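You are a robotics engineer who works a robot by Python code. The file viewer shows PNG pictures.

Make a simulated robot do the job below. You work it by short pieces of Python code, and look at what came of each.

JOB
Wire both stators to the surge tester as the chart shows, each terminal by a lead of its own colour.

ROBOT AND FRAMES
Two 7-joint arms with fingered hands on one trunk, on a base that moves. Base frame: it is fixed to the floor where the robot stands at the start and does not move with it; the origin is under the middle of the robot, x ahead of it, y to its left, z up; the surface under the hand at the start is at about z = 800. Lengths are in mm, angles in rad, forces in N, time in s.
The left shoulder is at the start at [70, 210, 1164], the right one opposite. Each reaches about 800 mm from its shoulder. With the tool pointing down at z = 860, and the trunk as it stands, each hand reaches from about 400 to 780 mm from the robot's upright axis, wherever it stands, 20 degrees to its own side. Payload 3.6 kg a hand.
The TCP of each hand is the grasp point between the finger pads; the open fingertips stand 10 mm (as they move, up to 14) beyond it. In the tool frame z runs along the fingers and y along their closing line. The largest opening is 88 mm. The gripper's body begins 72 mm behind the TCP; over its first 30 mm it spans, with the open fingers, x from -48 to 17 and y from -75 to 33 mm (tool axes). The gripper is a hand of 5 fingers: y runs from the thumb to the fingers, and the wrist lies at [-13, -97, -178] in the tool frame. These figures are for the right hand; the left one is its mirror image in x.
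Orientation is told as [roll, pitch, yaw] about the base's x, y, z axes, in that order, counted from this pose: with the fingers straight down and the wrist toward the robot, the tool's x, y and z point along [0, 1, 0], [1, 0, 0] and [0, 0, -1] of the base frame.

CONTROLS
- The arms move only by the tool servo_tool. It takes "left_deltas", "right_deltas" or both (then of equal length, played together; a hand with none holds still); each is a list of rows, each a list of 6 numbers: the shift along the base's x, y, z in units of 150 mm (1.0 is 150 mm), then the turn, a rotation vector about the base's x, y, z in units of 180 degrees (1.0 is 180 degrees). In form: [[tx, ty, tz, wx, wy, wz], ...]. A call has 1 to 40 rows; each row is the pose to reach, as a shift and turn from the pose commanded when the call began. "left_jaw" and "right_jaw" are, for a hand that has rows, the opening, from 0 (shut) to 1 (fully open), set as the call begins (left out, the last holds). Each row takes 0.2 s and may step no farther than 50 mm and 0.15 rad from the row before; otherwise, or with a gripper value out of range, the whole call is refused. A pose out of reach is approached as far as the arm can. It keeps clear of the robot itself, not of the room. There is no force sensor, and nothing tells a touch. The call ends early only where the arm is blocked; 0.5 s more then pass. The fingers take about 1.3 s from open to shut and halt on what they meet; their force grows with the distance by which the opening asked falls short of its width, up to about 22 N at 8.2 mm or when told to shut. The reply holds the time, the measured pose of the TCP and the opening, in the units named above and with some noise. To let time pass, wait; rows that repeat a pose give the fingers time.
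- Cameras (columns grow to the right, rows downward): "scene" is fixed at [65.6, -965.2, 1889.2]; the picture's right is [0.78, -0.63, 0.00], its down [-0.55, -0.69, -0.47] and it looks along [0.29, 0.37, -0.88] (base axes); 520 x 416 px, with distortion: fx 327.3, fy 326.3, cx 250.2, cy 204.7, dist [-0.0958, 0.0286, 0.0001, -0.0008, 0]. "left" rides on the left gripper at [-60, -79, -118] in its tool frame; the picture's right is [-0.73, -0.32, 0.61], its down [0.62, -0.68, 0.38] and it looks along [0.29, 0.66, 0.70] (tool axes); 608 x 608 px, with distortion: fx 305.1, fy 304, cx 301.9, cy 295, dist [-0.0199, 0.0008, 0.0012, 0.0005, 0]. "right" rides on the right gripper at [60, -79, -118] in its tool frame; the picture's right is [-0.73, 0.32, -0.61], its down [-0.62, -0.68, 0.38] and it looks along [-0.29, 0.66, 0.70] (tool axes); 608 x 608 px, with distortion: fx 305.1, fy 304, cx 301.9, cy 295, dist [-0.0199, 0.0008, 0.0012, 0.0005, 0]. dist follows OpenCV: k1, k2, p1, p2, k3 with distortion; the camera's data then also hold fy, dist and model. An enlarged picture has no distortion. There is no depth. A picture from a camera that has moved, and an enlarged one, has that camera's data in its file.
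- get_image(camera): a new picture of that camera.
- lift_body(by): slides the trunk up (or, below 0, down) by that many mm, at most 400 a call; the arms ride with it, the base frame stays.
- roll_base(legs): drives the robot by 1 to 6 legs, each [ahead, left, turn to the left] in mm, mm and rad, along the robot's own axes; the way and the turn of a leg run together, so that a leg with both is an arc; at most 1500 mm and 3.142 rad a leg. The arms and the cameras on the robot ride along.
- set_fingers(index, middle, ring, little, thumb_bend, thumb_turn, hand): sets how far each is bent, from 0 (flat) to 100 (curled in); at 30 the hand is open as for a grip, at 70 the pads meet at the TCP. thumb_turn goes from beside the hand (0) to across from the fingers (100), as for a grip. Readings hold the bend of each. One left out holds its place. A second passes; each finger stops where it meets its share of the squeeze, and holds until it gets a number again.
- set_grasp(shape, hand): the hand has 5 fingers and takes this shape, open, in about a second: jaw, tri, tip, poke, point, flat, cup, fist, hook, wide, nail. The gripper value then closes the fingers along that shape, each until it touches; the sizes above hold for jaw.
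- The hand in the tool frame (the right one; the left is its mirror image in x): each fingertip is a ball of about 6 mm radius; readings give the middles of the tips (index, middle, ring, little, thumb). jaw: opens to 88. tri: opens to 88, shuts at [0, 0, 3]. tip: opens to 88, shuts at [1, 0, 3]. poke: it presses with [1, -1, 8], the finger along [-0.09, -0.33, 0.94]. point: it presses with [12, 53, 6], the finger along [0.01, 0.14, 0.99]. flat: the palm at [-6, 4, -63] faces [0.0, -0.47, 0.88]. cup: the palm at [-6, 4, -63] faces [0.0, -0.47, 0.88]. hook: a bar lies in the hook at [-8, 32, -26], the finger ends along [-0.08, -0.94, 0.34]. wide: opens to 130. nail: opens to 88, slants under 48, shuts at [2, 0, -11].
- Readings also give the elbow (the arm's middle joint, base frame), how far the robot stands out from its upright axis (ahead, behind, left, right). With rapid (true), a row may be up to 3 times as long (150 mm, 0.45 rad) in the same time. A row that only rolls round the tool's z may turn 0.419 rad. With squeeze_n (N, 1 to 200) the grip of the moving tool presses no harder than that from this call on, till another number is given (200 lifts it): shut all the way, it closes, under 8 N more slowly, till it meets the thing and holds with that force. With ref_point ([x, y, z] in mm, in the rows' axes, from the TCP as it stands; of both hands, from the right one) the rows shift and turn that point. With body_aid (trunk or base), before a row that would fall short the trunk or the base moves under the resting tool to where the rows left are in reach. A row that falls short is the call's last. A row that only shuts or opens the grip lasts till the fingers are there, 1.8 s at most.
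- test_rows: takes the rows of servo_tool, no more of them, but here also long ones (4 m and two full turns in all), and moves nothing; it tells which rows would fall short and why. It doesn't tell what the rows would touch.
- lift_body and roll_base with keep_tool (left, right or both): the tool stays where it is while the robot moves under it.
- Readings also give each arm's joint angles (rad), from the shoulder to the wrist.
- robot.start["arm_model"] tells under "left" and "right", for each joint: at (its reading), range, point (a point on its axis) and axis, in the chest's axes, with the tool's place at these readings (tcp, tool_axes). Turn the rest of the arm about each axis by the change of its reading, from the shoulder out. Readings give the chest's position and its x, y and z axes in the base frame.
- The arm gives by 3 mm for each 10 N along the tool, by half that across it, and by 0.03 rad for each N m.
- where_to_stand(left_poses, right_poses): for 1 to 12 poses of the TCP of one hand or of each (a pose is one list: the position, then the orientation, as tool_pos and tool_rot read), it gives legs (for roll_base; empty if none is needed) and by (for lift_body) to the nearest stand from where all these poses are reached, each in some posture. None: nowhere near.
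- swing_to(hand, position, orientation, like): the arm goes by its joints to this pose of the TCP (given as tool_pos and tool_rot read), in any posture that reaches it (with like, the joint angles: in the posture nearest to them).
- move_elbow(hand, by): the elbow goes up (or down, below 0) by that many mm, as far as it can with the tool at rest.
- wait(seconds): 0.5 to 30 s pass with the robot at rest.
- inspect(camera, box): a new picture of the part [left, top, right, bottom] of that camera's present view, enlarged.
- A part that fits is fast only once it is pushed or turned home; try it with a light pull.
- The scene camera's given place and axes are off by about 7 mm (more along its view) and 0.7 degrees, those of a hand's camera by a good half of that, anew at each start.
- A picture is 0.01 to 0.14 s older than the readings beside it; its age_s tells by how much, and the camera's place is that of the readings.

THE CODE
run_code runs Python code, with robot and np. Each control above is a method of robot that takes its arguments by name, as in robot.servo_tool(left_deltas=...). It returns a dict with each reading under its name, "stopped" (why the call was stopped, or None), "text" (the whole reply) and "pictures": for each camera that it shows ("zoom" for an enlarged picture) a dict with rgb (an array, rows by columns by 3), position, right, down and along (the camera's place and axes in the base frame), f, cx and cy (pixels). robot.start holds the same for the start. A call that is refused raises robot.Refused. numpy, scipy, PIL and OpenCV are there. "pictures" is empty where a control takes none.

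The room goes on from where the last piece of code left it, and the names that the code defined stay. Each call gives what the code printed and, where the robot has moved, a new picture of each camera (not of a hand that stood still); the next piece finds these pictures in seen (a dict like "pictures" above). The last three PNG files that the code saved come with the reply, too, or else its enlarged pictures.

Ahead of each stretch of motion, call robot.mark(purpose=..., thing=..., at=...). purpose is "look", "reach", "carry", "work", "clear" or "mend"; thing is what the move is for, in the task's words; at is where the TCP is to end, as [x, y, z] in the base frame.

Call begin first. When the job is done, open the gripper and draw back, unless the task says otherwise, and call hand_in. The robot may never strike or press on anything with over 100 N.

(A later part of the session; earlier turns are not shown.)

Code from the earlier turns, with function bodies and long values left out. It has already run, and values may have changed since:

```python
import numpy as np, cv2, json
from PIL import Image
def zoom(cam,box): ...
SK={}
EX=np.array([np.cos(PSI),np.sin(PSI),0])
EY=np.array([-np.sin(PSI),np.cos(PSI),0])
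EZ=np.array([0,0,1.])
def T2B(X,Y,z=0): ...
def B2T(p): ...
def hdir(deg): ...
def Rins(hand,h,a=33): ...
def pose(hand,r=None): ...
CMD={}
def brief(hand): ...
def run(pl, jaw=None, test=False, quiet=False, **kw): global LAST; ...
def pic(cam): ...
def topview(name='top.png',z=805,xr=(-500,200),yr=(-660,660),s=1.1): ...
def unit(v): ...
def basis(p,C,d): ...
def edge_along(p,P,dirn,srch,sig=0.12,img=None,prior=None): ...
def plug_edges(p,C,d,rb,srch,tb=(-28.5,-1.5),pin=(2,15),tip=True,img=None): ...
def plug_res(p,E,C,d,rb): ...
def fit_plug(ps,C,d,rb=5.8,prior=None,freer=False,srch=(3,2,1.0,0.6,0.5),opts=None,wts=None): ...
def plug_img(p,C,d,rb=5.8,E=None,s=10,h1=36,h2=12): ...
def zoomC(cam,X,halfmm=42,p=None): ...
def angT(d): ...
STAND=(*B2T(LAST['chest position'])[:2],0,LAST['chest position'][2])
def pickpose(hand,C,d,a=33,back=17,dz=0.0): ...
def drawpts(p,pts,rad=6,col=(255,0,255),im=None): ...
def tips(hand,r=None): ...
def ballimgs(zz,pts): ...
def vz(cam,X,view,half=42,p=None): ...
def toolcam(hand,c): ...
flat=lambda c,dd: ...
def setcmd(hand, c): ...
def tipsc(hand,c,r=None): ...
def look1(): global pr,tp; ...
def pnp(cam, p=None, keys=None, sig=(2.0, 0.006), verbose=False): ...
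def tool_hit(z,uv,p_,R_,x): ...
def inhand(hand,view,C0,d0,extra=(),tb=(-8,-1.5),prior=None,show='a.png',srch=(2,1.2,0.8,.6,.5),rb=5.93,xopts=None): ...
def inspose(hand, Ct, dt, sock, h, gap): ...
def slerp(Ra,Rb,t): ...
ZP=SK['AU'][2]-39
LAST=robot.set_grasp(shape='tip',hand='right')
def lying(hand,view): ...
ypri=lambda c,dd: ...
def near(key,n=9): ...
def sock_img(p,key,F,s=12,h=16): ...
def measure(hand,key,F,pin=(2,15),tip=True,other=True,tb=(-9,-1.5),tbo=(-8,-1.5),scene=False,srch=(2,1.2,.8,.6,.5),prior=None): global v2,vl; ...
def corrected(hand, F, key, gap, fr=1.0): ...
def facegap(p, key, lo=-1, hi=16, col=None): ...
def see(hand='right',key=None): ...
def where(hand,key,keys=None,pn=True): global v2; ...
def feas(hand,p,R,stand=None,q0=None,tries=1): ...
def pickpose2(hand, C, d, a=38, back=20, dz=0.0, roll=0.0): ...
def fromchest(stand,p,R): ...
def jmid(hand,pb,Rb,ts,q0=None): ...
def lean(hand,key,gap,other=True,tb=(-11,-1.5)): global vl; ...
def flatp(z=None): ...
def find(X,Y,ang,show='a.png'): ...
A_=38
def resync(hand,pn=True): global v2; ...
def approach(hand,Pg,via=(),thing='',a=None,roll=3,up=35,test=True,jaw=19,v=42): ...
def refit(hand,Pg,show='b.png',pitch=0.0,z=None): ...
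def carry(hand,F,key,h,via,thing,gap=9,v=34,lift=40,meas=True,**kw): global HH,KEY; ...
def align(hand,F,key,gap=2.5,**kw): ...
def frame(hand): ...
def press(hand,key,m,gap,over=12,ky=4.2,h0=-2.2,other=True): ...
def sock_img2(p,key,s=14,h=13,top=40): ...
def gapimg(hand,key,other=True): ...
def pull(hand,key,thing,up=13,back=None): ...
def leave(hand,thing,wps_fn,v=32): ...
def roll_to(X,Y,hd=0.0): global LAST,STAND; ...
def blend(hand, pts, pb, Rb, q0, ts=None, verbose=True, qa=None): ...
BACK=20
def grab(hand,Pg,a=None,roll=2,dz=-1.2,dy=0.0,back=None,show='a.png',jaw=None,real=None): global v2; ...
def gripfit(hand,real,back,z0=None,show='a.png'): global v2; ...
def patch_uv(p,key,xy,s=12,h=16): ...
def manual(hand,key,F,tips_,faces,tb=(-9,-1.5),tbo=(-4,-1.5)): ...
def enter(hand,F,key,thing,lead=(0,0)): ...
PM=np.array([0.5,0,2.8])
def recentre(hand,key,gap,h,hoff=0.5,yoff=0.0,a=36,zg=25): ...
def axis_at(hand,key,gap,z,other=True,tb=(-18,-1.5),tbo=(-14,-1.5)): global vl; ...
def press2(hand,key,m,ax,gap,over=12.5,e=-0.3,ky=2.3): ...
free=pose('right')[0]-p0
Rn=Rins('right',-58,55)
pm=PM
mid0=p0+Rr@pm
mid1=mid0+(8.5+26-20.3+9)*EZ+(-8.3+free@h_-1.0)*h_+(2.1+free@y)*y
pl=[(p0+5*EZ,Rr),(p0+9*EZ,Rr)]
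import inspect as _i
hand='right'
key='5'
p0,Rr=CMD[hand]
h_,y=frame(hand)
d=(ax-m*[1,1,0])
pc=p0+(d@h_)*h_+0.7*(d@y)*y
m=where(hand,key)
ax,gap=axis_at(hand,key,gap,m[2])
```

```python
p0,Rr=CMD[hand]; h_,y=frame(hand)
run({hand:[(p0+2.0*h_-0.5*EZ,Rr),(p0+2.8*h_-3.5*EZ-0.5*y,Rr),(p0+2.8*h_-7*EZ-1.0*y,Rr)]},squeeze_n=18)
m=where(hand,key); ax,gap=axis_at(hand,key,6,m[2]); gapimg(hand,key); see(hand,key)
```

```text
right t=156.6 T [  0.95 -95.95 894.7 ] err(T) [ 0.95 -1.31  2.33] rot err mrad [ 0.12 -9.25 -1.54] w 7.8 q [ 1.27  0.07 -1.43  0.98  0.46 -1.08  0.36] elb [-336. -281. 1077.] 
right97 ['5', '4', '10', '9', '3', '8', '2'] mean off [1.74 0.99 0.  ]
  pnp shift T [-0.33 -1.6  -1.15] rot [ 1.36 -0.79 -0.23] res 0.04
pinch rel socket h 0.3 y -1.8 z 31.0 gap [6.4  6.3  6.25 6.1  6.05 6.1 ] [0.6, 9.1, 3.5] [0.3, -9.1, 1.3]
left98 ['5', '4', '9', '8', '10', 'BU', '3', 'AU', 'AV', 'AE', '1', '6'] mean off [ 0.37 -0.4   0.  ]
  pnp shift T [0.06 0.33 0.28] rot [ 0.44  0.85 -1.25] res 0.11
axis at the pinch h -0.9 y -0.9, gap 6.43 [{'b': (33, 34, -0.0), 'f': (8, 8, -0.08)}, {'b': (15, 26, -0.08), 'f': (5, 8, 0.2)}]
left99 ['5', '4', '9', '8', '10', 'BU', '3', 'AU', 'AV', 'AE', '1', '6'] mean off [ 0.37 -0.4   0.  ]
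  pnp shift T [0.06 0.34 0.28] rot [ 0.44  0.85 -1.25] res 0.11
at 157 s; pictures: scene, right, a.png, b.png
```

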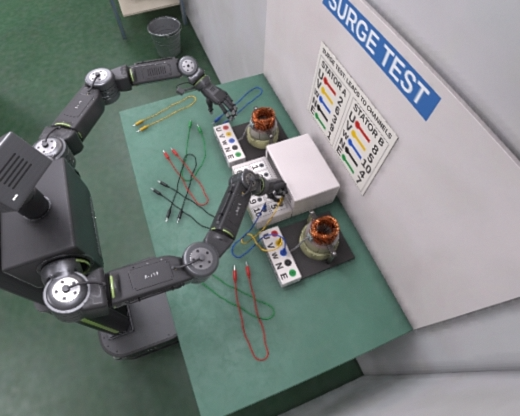

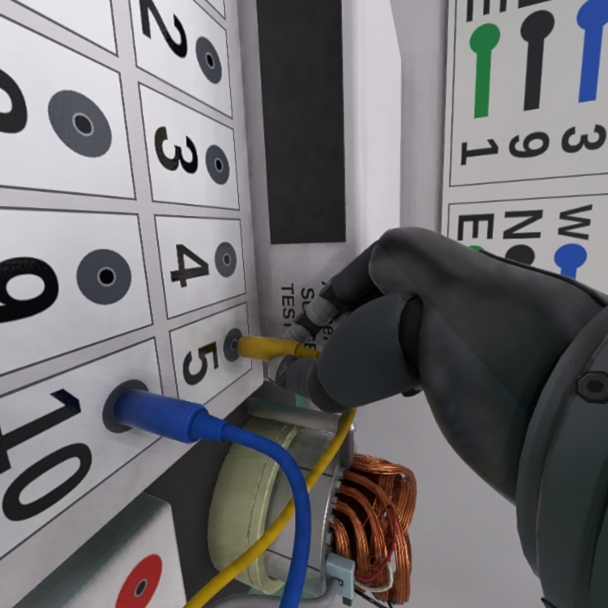

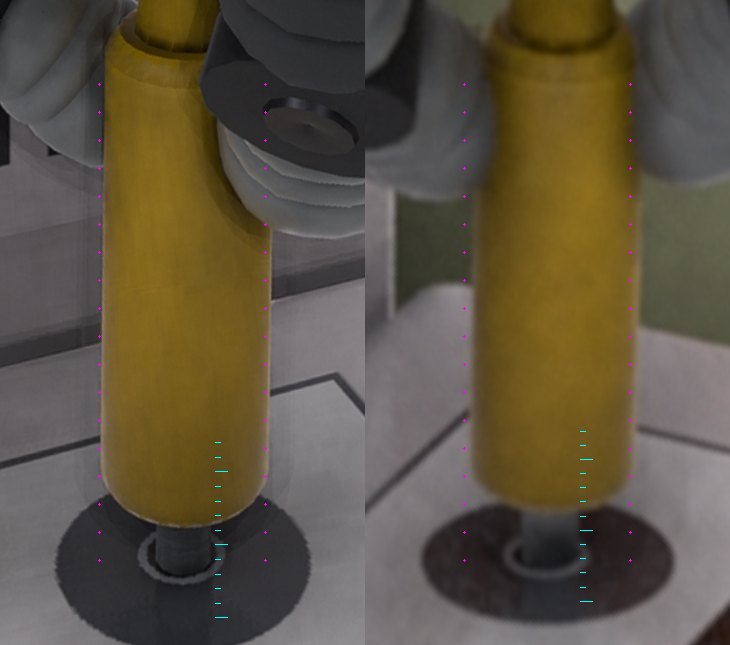

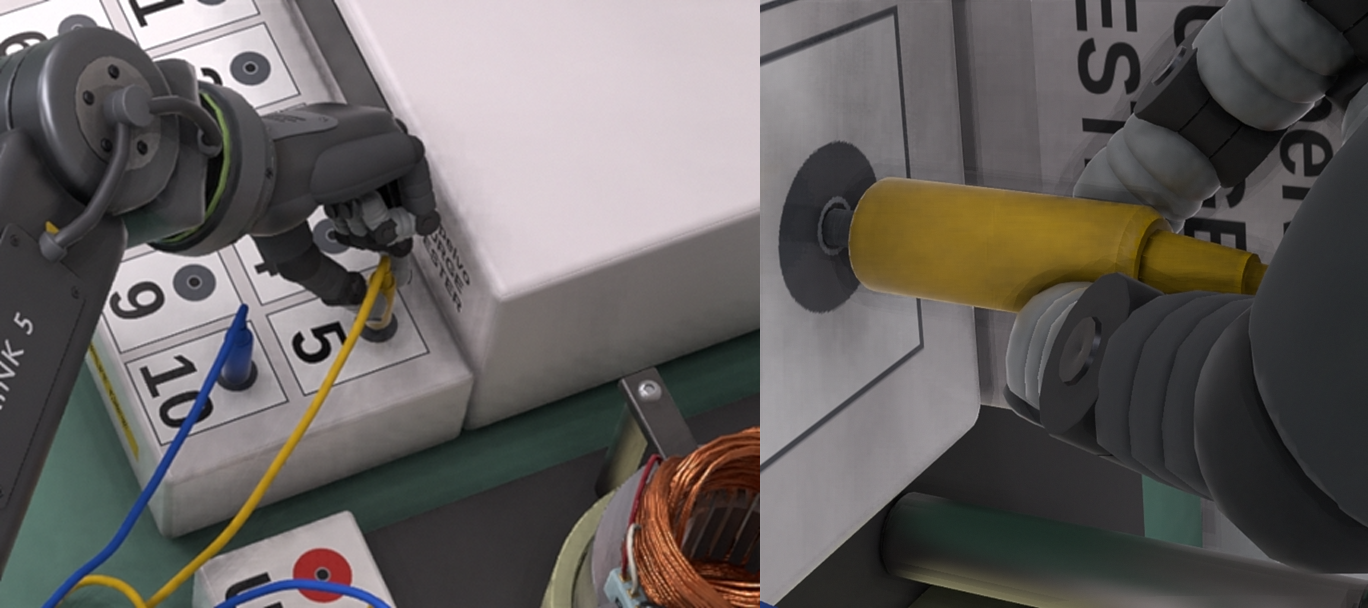

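```python
p0,Rr=CMD[hand]; h_,y=frame(hand)
run({hand:[(p0+0.5*h_-3.5*EZ,Rr),(p0+0.8*h_-7*EZ-0.3*y,Rr),(p0+0.8*h_-10*EZ-0.6*y,Rr)]},squeeze_n=22)
m=where(hand,key); gapimg(hand,key); see(hand,key)
try: ax,gap=axis_at(hand,key,2,m[2])
except Exception as e: print(e)
```

```text
right t=157.9 T [  1.58 -95.33 887.  ] err(T) [1.67 0.32 4.63] rot err mrad [-0.83 -9.49  2.46] w 7.6 q [ 1.26  0.07 -1.44  0.96  0.45 -1.06  0.37] elb [-341. -275. 1074.] 
right100 ['5', '4', '10', '9', '3', '8', '2'] mean off [-0.96  0.41  0.  ]
  pnp shift T [0.27 0.07 0.18] rot [-0.28 -2.59 -1.58] res 0.03
pinch rel socket h 0.1 y -2.2 z 23.5 gap [0.1  0.15 0.05 0.85 0.05 0.05] [0.0, 9.8, 2.6] [-0.8, -8.2, 2.2]
left101 ['5', '4', '9', '8', '10', 'BU', '3', 'AU', 'AV', 'AE', '1', '6'] mean off [0.23 0.52 0.  ]
  pnp shift T [ 0.52 -0.52  0.34] rot [ 0.11  1.82 -0.52] res 0.07
left102 ['5', '4', '9', '8', '10', 'BU', '3', 'AU', 'AV', 'AE', '1', '6'] mean off [0.23 0.52 0.  ]
  pnp shift T [ 0.51 -0.52  0.34] rot [ 0.11  1.81 -0.52] res 0.07
axis at the pinch h -0.7 y -0.6, gap 0.28 [{'b': (31, 34, -0.0), 'f': (8, 8, 0.02)}, {'b': (12, 26, -0.2), 'f': (5, 8, -0.2)}]
at 158 s; pictures: scene, right, a.png, b.png
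```

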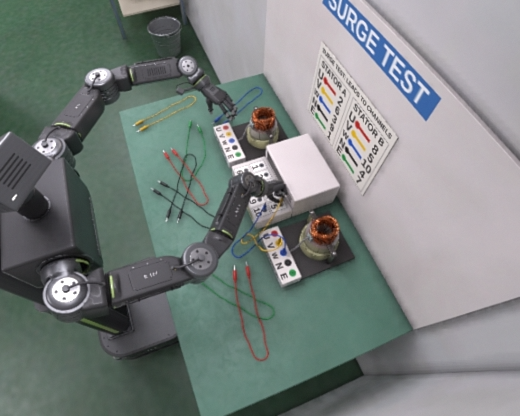

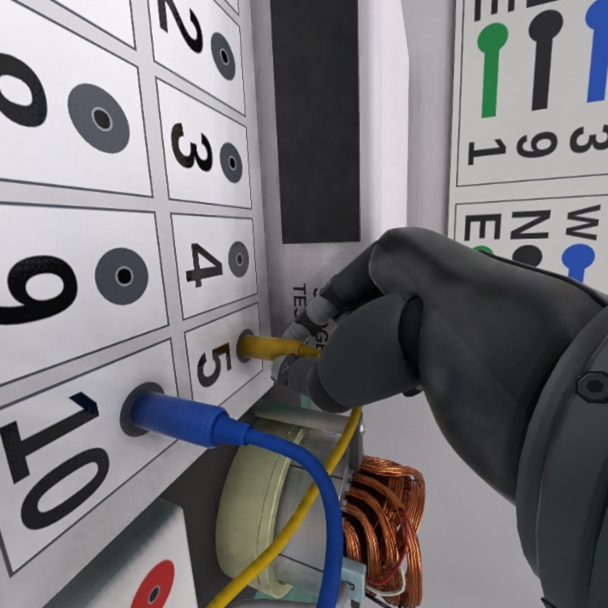

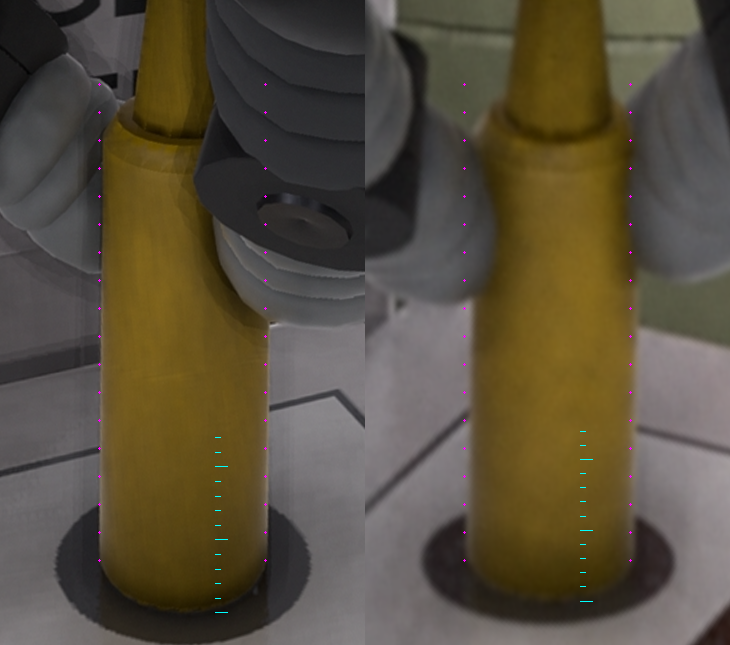

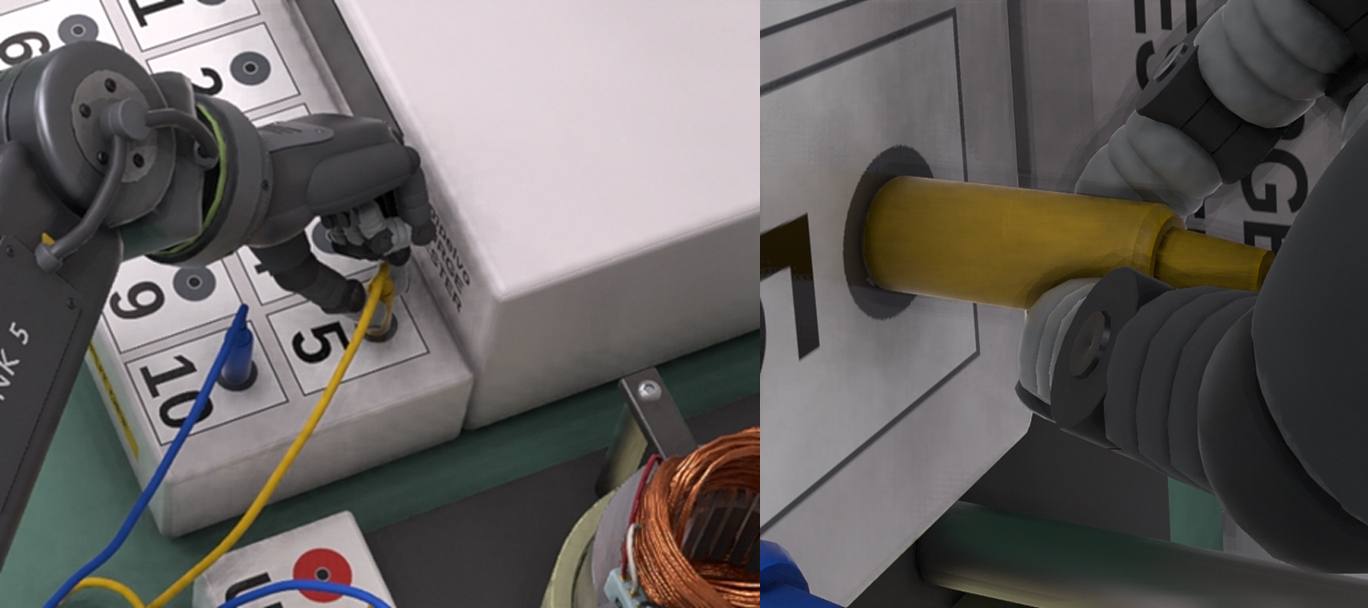

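```python
m=pull(hand,key,'yellow plug in channel 5',up=9.5,back=1.5*frame(hand)[1])
topview(z=ZP,xr=(-480,60),yr=(-480,620),s=1.4)
```

```text
right t=159.7 T [  0.28 -96.49 890.6 ] err(T) [-0.91 -1.64 -1.27] rot err mrad [-3.53  1.17  0.47] w 8.0 q [ 1.27  0.07 -1.43  0.98  0.46 -1.08  0.35] elb [-338. -280. 1077.] 
right103 ['5', '4', '10', '9', '3', '8', '2'] mean off [-0.27  0.17  0.  ]
  pnp shift T [-0.   -0.07 -0.14] rot [ 0.93 -2.1  -1.33] res 0.03
pinch rel socket h 1.6 y -2.0 z 27.0 gap [ 0.4  0.4  0.3 -0.  -0.  -0. ] [0.0, 9.8, 2.6] [2.1, -8.3, 2.5]
at 160 s; pictures: scene, right, c.png, top.png
```

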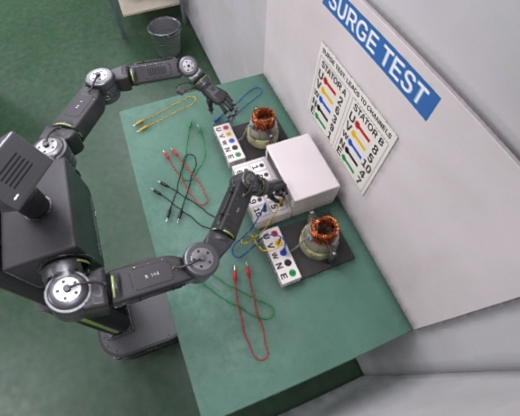

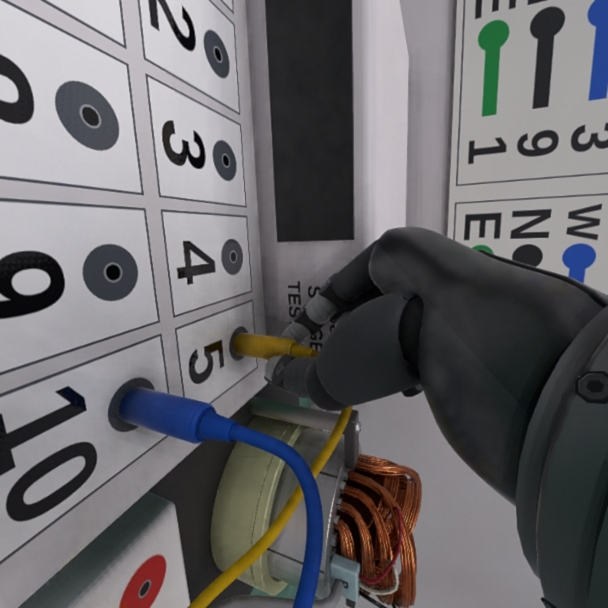

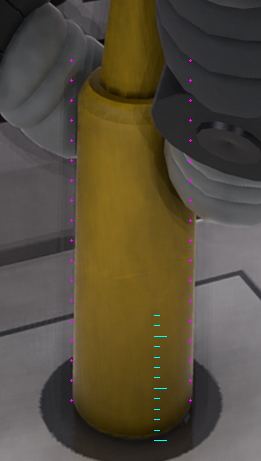

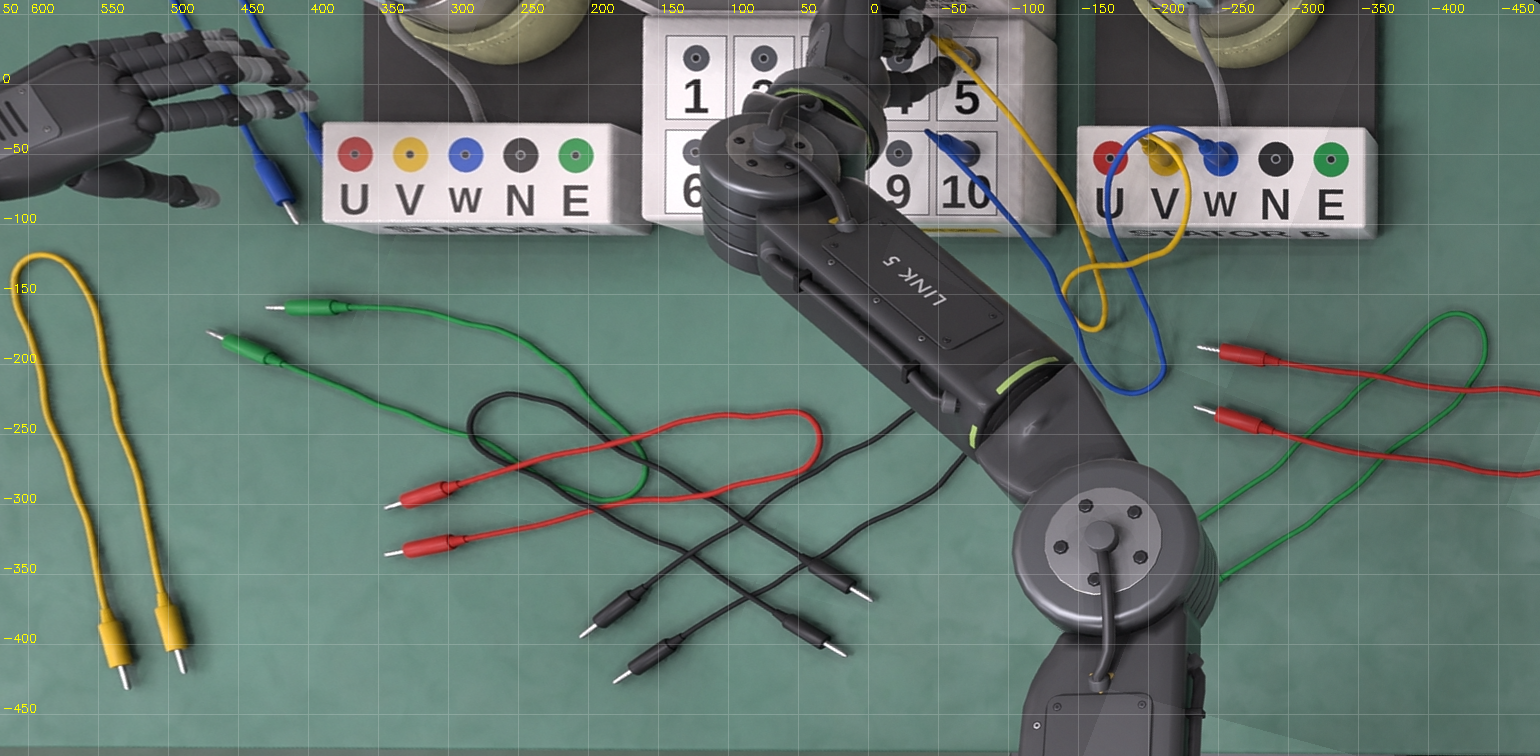

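```python
Q0=np.array(LAST['right_joint angles'])
def mg(hand,p,R,st,q0=None,tries=3):
    q,err,m_,P=feas(hand,p,R,stand=st,q0=q0 if q0 is not None else (Q0 if hand=='right' else None),tries=tries); return (m_ if err<1 else -err/100)
def pk(hand,X,Y,ang): return pickpose2(hand,T2B(X,Y,ZP),hdir(ang),a=38,back=20,roll=2)
def ins(hand,key,h,a,z=45): R=Rins(hand,h,a); return SK[key]+z*EZ,R
items={'rA1':pk('right',-296,335,103),'rA2':pk('right',-334,333,100),'k2a':pk('right',-362,15,243),'k2b':pk('right',-402,33,245),'k1a':pk('right',-385,195,128),'gA1':pk('right',-157,410,92)}
for k,h in (('2',-45),('2',-10),('4',-30),('3',-5),('AU',-45),('AU',-10),('BN',-5)):
    items[k+'/%d'%h]=ins('right',k,h,28); items[k+'/%ds'%h]=ins('right',k,h,55,30)
print('      ',' '.join('%8s'%k for k in items))
for X in (-700,):
  for Y in (0,75,150,225,300):
    print(X,Y,' '.join('%8.2f'%mg('right',*v,(X,Y,0,1166)) for v in items.values()))
```

```text
rA1      rA2      k2a      k2b      k1a      gA1    2/-45   2/-45s    2/-10   2/-10s    4/-30   4/-30s     3/-5    3/-5s   AU/-45  AU/-45s   AU/-10  AU/-10s    BN/-5   BN/-5s
-700 0     0.16     0.18    -0.47    -0.23     0.67    -3.44     0.29     0.35     0.62     0.51     0.60     0.73     0.77     0.64    -5.11    -4.42    -3.38    -3.23     1.04     0.70
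-700 75     0.42     0.41    -0.16    -0.02     0.54    -0.91     0.39     0.56     0.83     0.72     0.69     0.78     0.94     0.82    -3.90    -1.43    -0.77    -2.18     0.92     0.51
-700 150     0.54     0.41    -0.05     0.04     0.44     0.26     0.43     0.60     0.98     0.86     0.82     0.85     0.94     0.76    -2.01    -0.92     0.27     0.20     0.72     0.26
-700 225     0.59     0.46    -0.03     0.04     0.39     0.51     0.50     0.67     1.14     0.80     0.99     0.90     0.70     0.66     0.16     0.27     0.53     0.48     0.16    -0.45
-700 300     0.49     0.35    -0.05     0.01     0.42     0.69     0.62     0.76     0.75     0.70     1.13     0.86     1.01     0.50     0.27     0.42     0.76     0.71    -0.64    -0.88
at 160 s; pictures: none, as the robot has not moved
```

```python
Pg=find(-296,335,103)
pG,RG=pickpose2('right',*Pg,a=A_,back=BACK,roll=3)
dY=225-STAND[1]
pe=pG-dY*EY+110*EZ
leave('right','yellow plug in channel 5',lambda p0,Rr,h_,y:[(p0-75*h_+55*EZ,slerp(Rr,RG,0.08)),(T2B(-170,0,975),slerp(Rr,RG,0.55)),(pe,RG)],v=38)
print(B2T(CMD['right'][0]))
```

```text
scene fit [-297.68  330.2   806.93] 107.6 [{'b': (56, 56, -0.03), 'p': (19, 26, -0.22), 'f': (8, 8, 0.0), 't': (0, 3, -0.38)}]
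14 rows: every row is in reach
right t=164.8 T [-289.81    7.39  917.1 ] err(T) [ 0.88 -2.43 -1.69] rot err mrad [-1.31  0.65 -1.41] w 17.5 q [ 1.05  0.55 -1.4   2.12  0.7  -0.96  1.55] elb [-394. -423. 1031.] 
[-290.69    9.82  918.79]
at 165 s; pictures: scene, right, a.png
```

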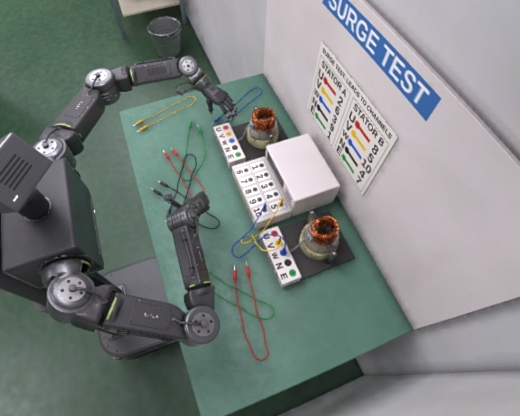

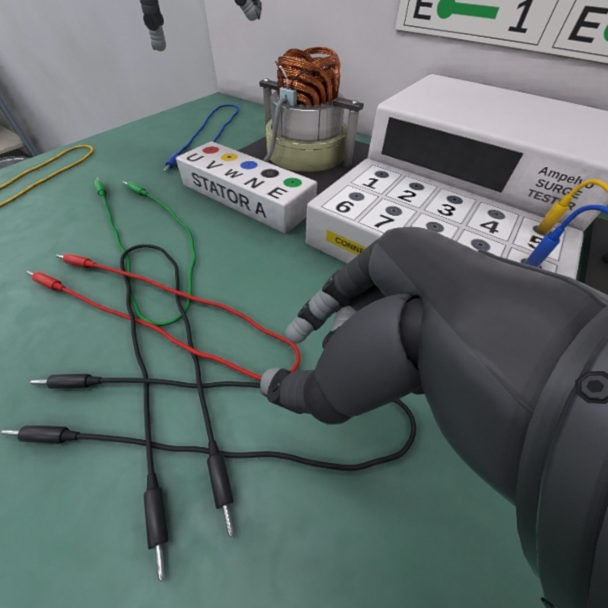

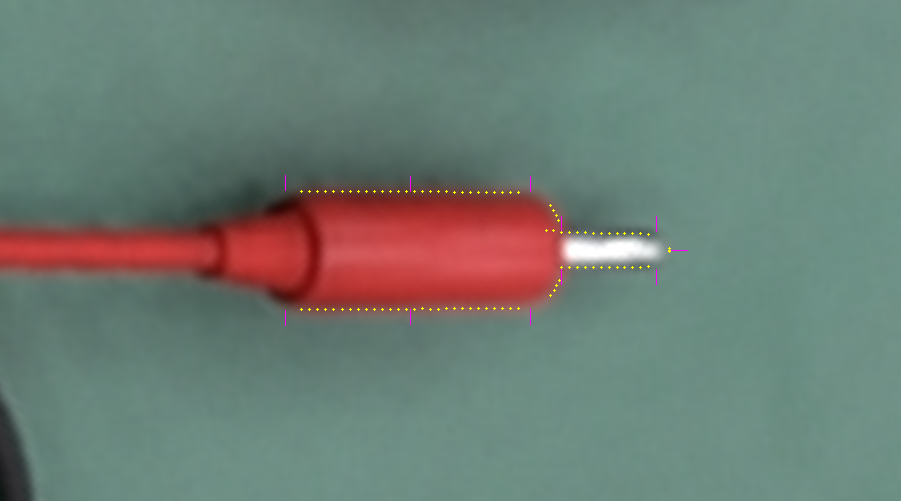

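```python
Image.fromarray(np.hstack([zoom('right',[100,230,240,370])['rgb'],zoom('right',[120,340,260,480])['rgb']])).save('c.png')
robot.mark(purpose='reach',thing='red plug for channel 2',at=pG.round().tolist())
roll_to(-700,225)
resync('right')
approach('right',Pg,thing='red plug for channel 2')
Pg2=refit('right',Pg)
```

```text
stand [-698.55  224.41    0.   1161.3 ] [-62.6, -89.5, -0.324] None
right104 ['AU'] mean off [-0.22 -1.11  0.  ]
  pnp shift T [-0.11  0.5   0.04] rot [0.94 0.11 1.38] res 0.0
5 rows: every row is in reach
right t=168.4 T [-289.84  311.77  844.1 ] err(T) [0.85 2.26 0.31] rot err mrad [-0.3   1.64 -8.46] w 17.5 q [ 0.91  0.51 -1.45  1.98  0.55 -0.83  1.51] elb [-413. -116.  992.] 
right105 ['AU', 'AV', 'AW', 'AN'] mean off [-0.66  0.38  0.  ]
  pnp shift T [0.1  0.29 0.13] rot [-0.27 -0.45 -1.47] res 0.03
hand fit [-297.64  330.01  806.93] 108.2 [{'b': (7, 9, 0.06), 'p': (20, 28, -0.03), 'f': (8, 8, 0.01), 't': (0, 3, -0.62)}]
at 168 s; pictures: scene, right, left, c.png, b.png
```

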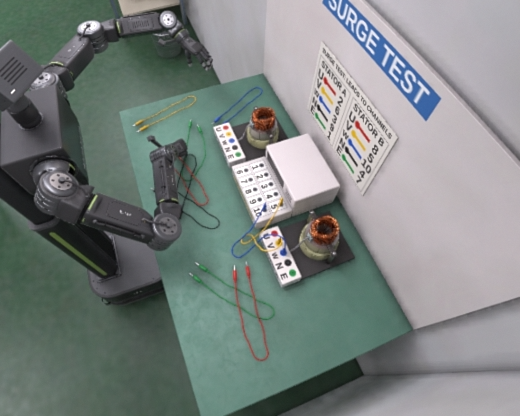

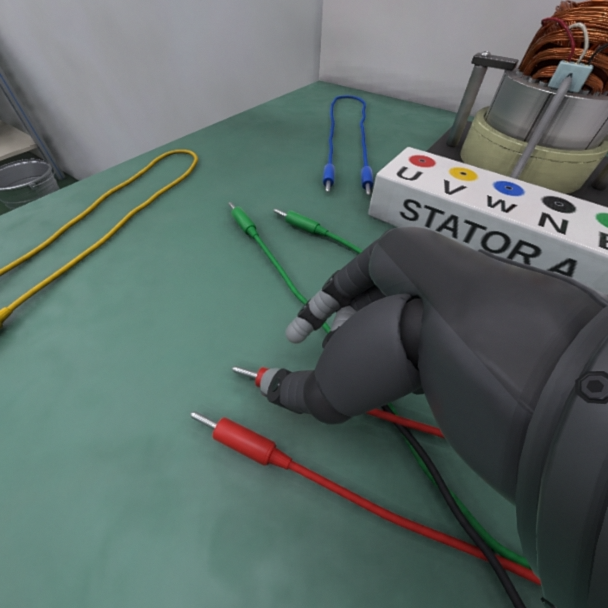

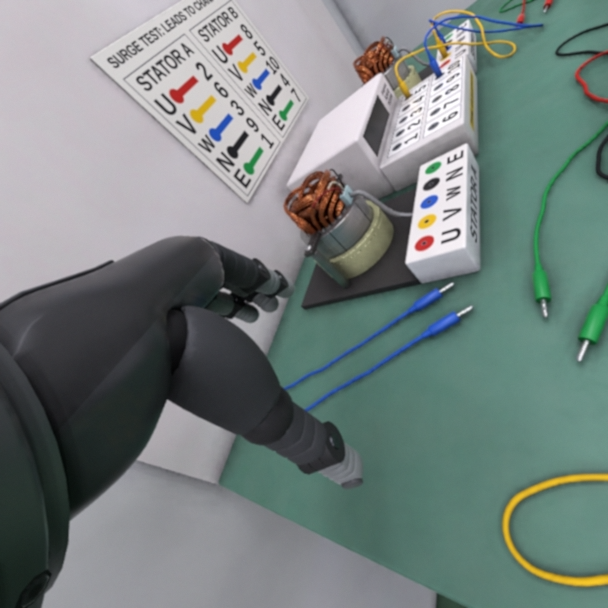

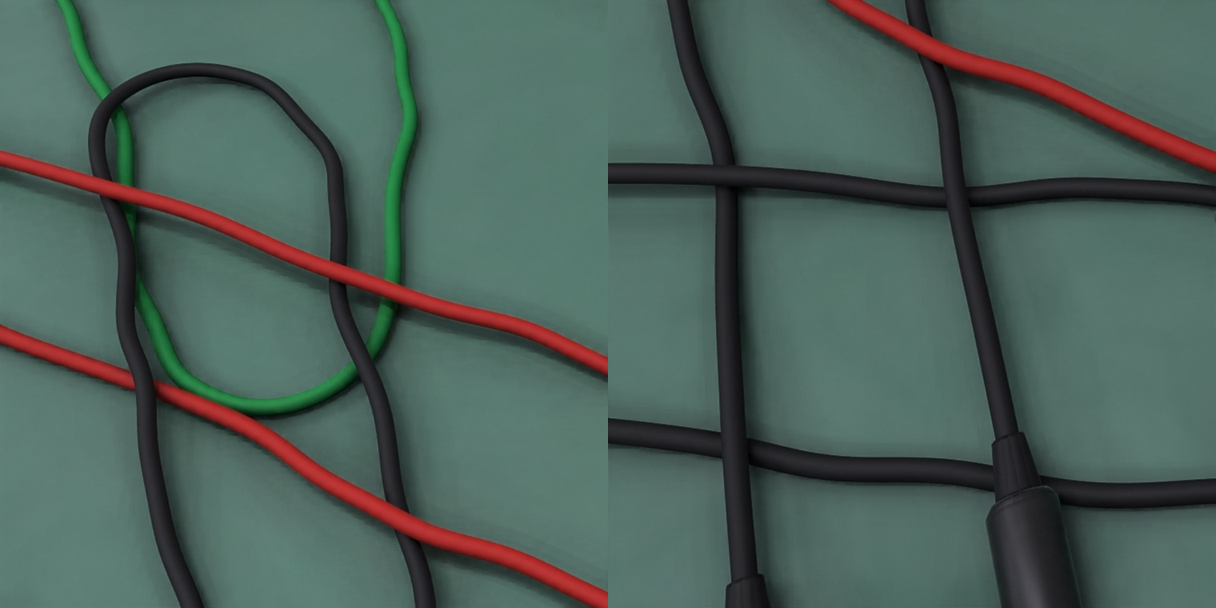

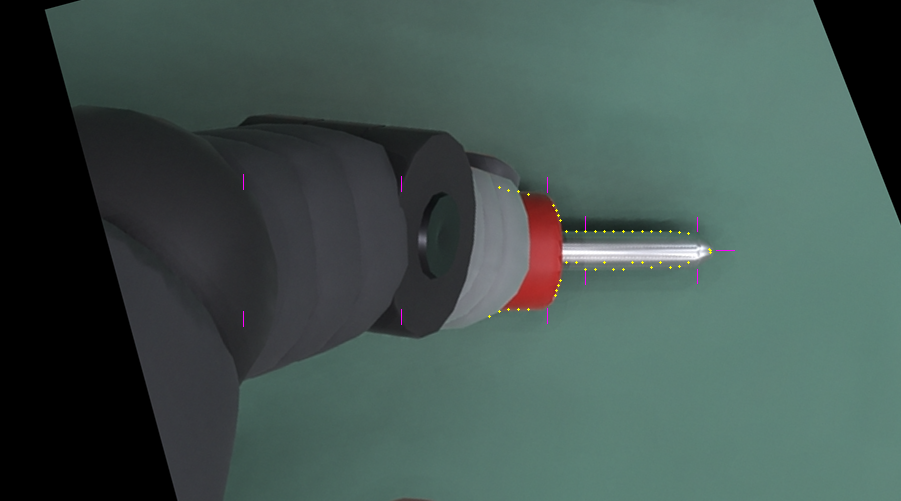

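```python
F=grab('right',Pg2,dz=-1.0)
```

```text
right t=170.0 T [-286.43  308.04  810.4 ] err(T) [ 4.04 -1.34  2.6 ] rot err mrad [-0.36 -9.91  1.11] w 19.8 q [ 0.86  0.52 -1.49  1.9   0.48 -0.71  1.49] elb [-423. -116.  980.] 
  open tips [1.0, 13.4, 3.4] [0.2, -16.0, 3.4]
right t=171.1 T [-287.33  309.22  810.  ] err(T) [ 3.13 -0.16  2.2 ] rot err mrad [  0.65 -11.9    2.08] w 7.8 q [ 0.86  0.52 -1.49  1.9   0.48 -0.71  1.49] elb [-421. -114.  980.] 
  shut tips [0.8, 10.4, 4.0] [-0.4, -9.3, 2.1]
right106 ['AU', 'AV', 'AW', 'AN'] mean off [-0.46 -0.94  0.  ]
  pnp shift T [-0.86  0.81  0.3 ] rot [ 0.94 -0.06  0.22] res 0.03
in hand C [15.37  1.01 15.18] d [0.779, 0.001, 0.627] a 38.8 skew 0.0 tip [29.4   1.02 26.45] [{'b': (20, 20, -0.0), 'p': (15, 28, -0.08), 'f': (8, 8, 0.01), 't': (0, 3, -0.95)}]
  grip 19.4 behind the face, off the line 0.1 axis z 808.6
at 171 s; pictures: scene, right, a.png
```

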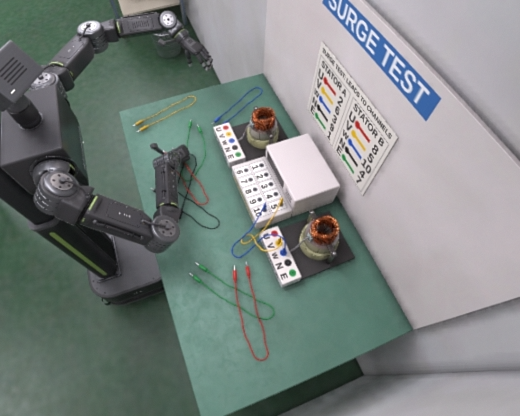

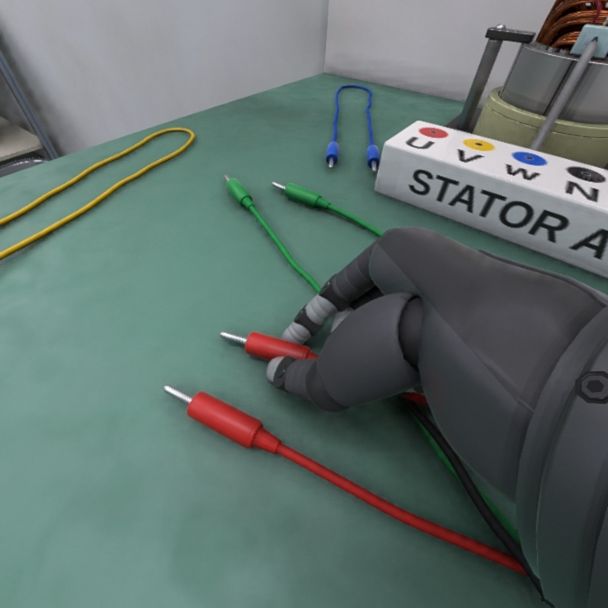

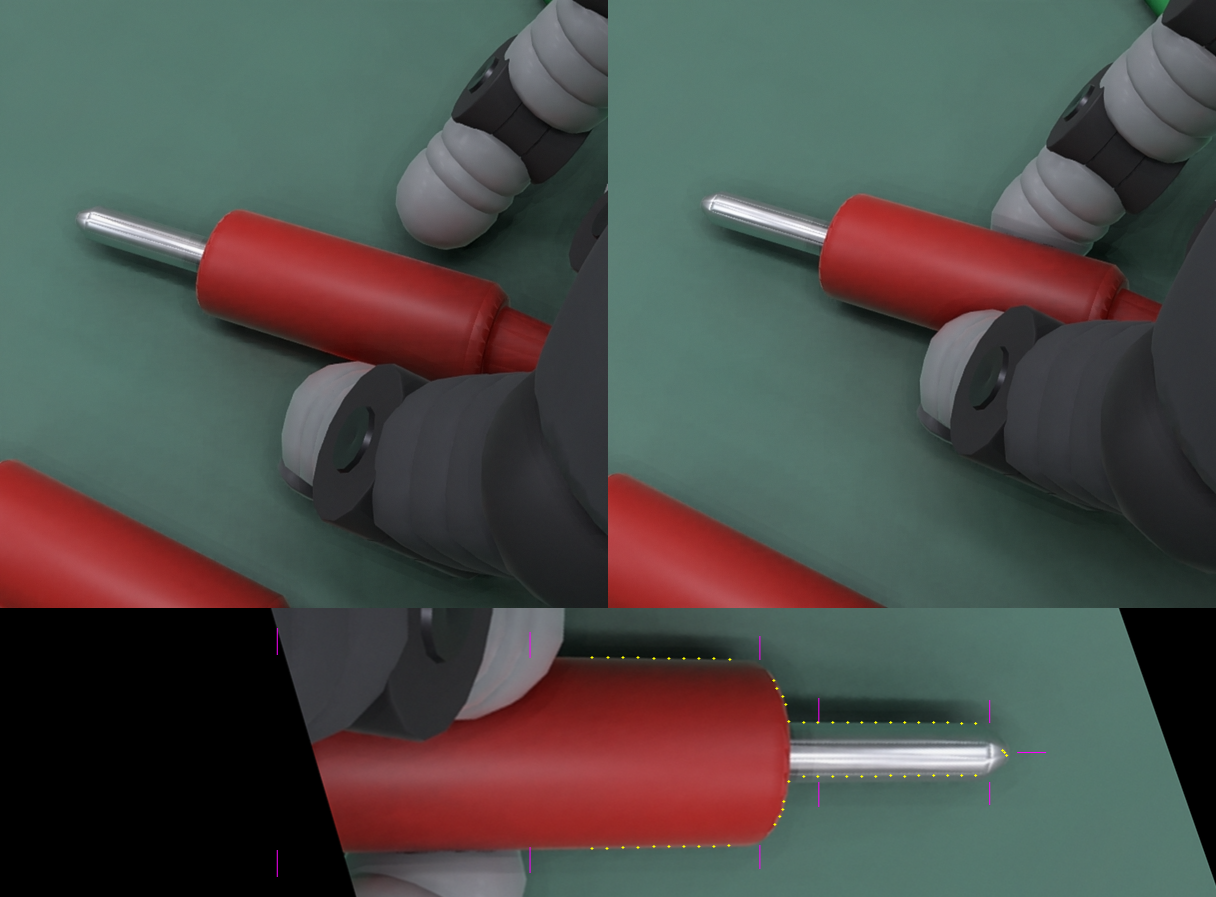

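```python
hand='right'; key='2'; thing='red plug into channel 2'
F1=carry(hand,F,key,-30,[((-150,110,25),0.6),((-45,25,22),0.95)],thing,gap=10,v=38,lift=35,scene=True)
```

```text
17 rows: every row is in reach
right t=175.8 T [  0.75  42.47 907.  ] err(T) [ 0.98 -0.2  -3.4 ] rot err mrad [-8.69  4.67  6.8 ] w 0.4 q [ 1.46  0.65 -1.81  1.44  0.44 -0.53  0.18] elb [-378. -155. 1127.] 
  tips [-0.1, 10.1, 5.1] [1.4, -10.0, 2.8]
right107 ['2', '1', '3', '7', '6', '8', '4'] mean off [0.42 0.06 0.  ]
  pnp shift T [ 0.1  -0.01 -0.65] rot [-0.47 -1.85 -0.72] res 0.07
left108 ['2', '1', '3', '7', '6', '8', '4', 'AE', 'AU'] mean off [0.12 0.58 0.  ]
  pnp shift T [-0.84 -0.08  1.47] rot [1.38 1.31 1.62] res 0.06
in hand [14.34  1.89 18.71] a 44.0 skew 3.0 [{'b': (16, 16, 0.15), 'p': (25, 28, 0.0), 'f': (8, 8, 0.03), 't': (0, 3, 0.39)}, {'b': (14, 14, -0.03), 'p': (18, 19, -0.04), 'f': (8, 8, -0.09), 't': (0, 3, 0.51)}, {'b': (7, 7, -0.04), 'p': (10, 10, -0.0), 'f': (7, 7, 0.02)}]
TIP-SOCKET X 5.17 Y -2.43 z 5.48 | lean X 5.9 Y -0.5 deg | face gap 23.39
at 176 s; pictures: scene, right, a.png
```

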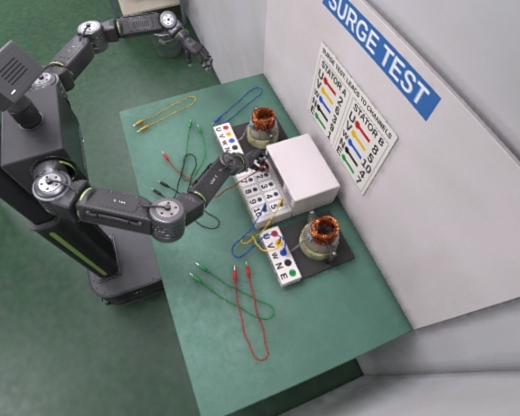

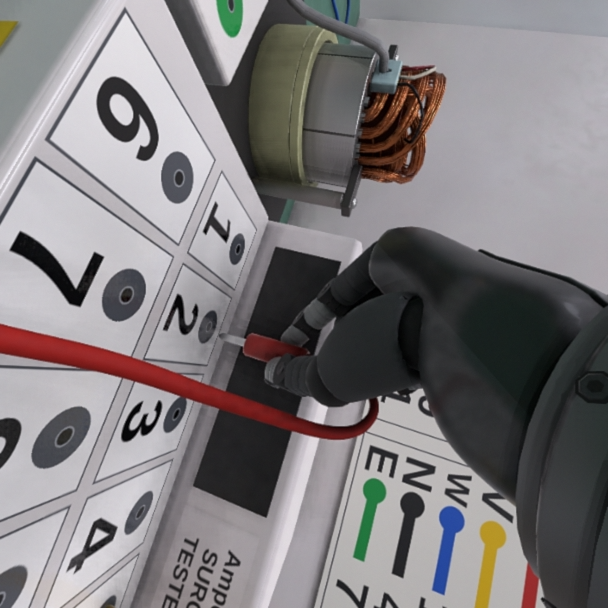

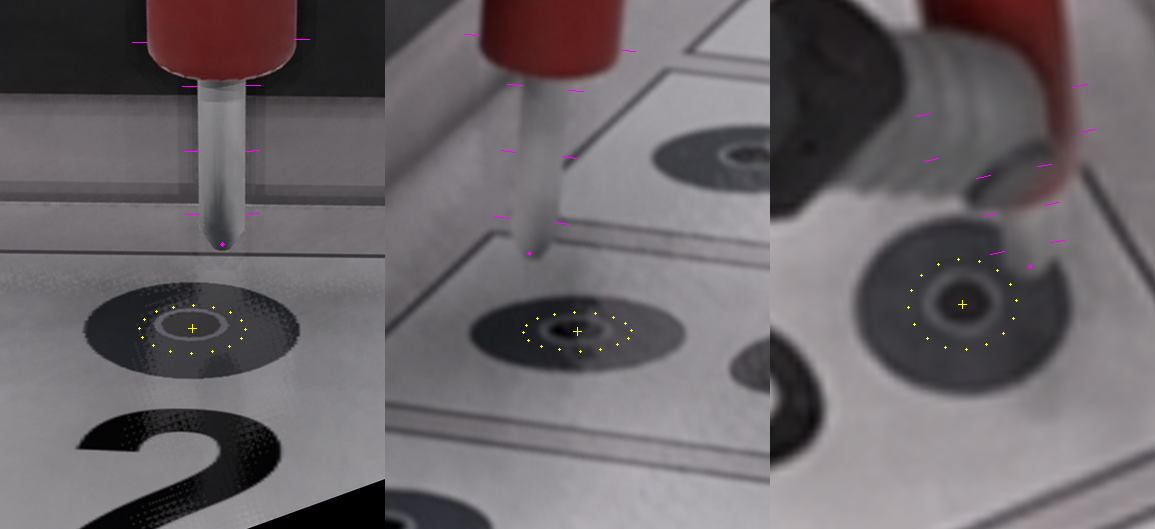

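```python
F2=align(hand,F1,key,gap=2.5,scene=False)
```

```text
right t=177.1 T [  0.33  44.43 905.2 ] err(T) [ 1.5  -0.27 -2.79] rot err mrad [-6.52  2.48  7.84] w 0.1 q [ 1.54  0.61 -1.91  1.39  0.7  -0.51  0.06] elb [-370. -143. 1145.] 
right109 ['2', '1', '3', '7', '6', '8', '4'] mean off [0.23 0.49 0.  ]
  pnp shift T [-0.62 -0.78  0.07] rot [ 0.94 -1.73  1.38] res 0.02
left110 ['2', '1', '3', '7', '6', '8', '4', 'AE', 'AU'] mean off [0.08 0.67 0.  ]
  pnp shift T [-0.75 -0.09  1.46] rot [1.31 1.37 1.59] res 0.06
in hand [13.77  1.43 18.84] a 43.6 skew 0.5 [{'b': (11, 16, 0.16), 'p': (26, 28, 0.0), 'f': (8, 8, -0.02), 't': (0, 3, -0.43)}, {'b': (14, 14, -0.08), 'p': (22, 26, 0.02), 'f': (6, 8, 0.07), 't': (0, 3, -0.62)}]
TIP-SOCKET X -0.58 Y -1.36 z 3.72 | lean X -1.5 Y -1.9 deg | face gap 21.71
at 177 s; pictures: scene, right, a.png
```

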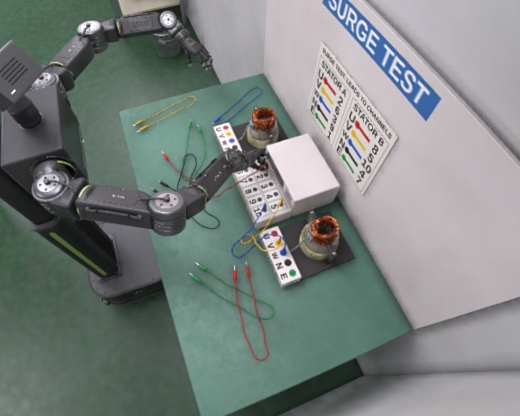

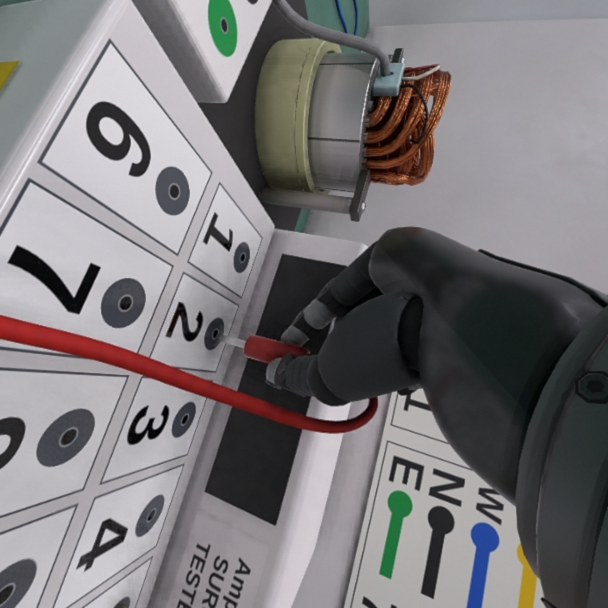

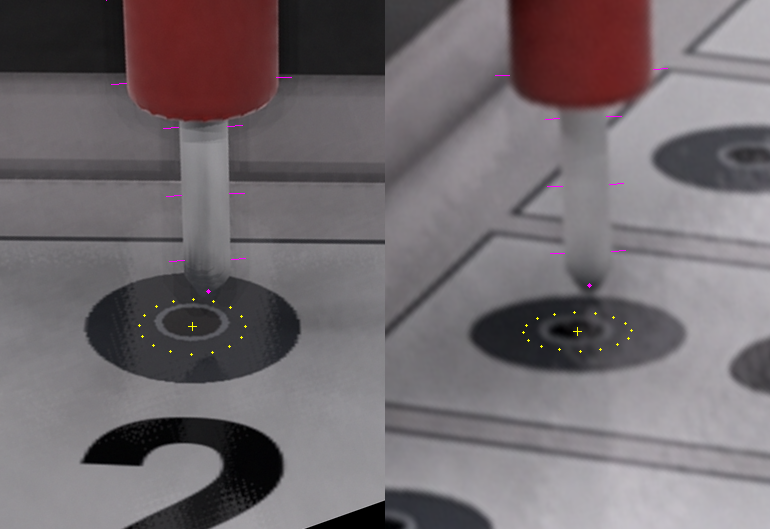

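```python
def enter2(hand,F,key,thing,lead=(0,0),sq=7,deep=-13):
    robot.mark(purpose='work',thing=thing,at=corrected(hand,F,key,-18)[0].round().tolist())
    l=lead[0]*EX+lead[1]*EY; g0=max(1.5,min(F['e'][2],2.5))
    run({hand:[(p+l,R) for p,R in [corrected(hand,F,key,g) for g in (g0,-0.5,-4.5,-9,deep)]]},squeeze_n=sq)
    m=where(hand,key); gapimg(hand,key); return m
m=enter2(hand,F2,key,thing,lead=(0,0.2))
ax,gap=axis_at(hand,key,max(5,m[2]-21),m[2])
```

```text
right t=178.8 T [ -1.19  44.89 890.1 ] err(T) [ 0.49 -0.01 -1.13] rot err mrad [-5.02 -0.12  6.85] w 2.8 q [ 1.46  0.63 -1.85  1.38  0.58 -0.48  0.12] elb [-374. -148. 1126.] 
right111 ['2', '1', '3', '7', '6', '8', '4'] mean off [-0.05 -0.15  0.  ]
  pnp shift T [ 0.15  0.32 -0.04] rot [-2.46  0.03  0.7 ] res 0.08
pinch rel socket h -3.1 y -0.8 z 27.7 gap [7.05 7.15 7.1  7.5  7.55 7.6 ] [0.1, 9.8, 3.8] [0.0, -8.7, 3.4]
left112 ['2', '1', '3', '7', '6', '8', '4', 'AE', 'AU', 'AV'] mean off [0.18 0.69 0.  ]
  pnp shift T [-0.85 -0.15  1.54] rot [1.43 1.41 1.64] res 0.07
left113 ['2', '1', '3', '7', '6', '8', '4', 'AE', 'AU', 'AV'] mean off [0.18 0.69 0.  ]
  pnp shift T [-0.83 -0.18  1.43] rot [1.31 1.3  1.58] res 0.09
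axis at the pinch h -1.4 y 0.3, gap 7.48 [{'b': (23, 32, -0.04), 'f': (8, 8, -0.05)}, {'b': (21, 25, -0.14), 'f': (8, 8, 0.03)}]
at 179 s; pictures: scene, right, a.png
```

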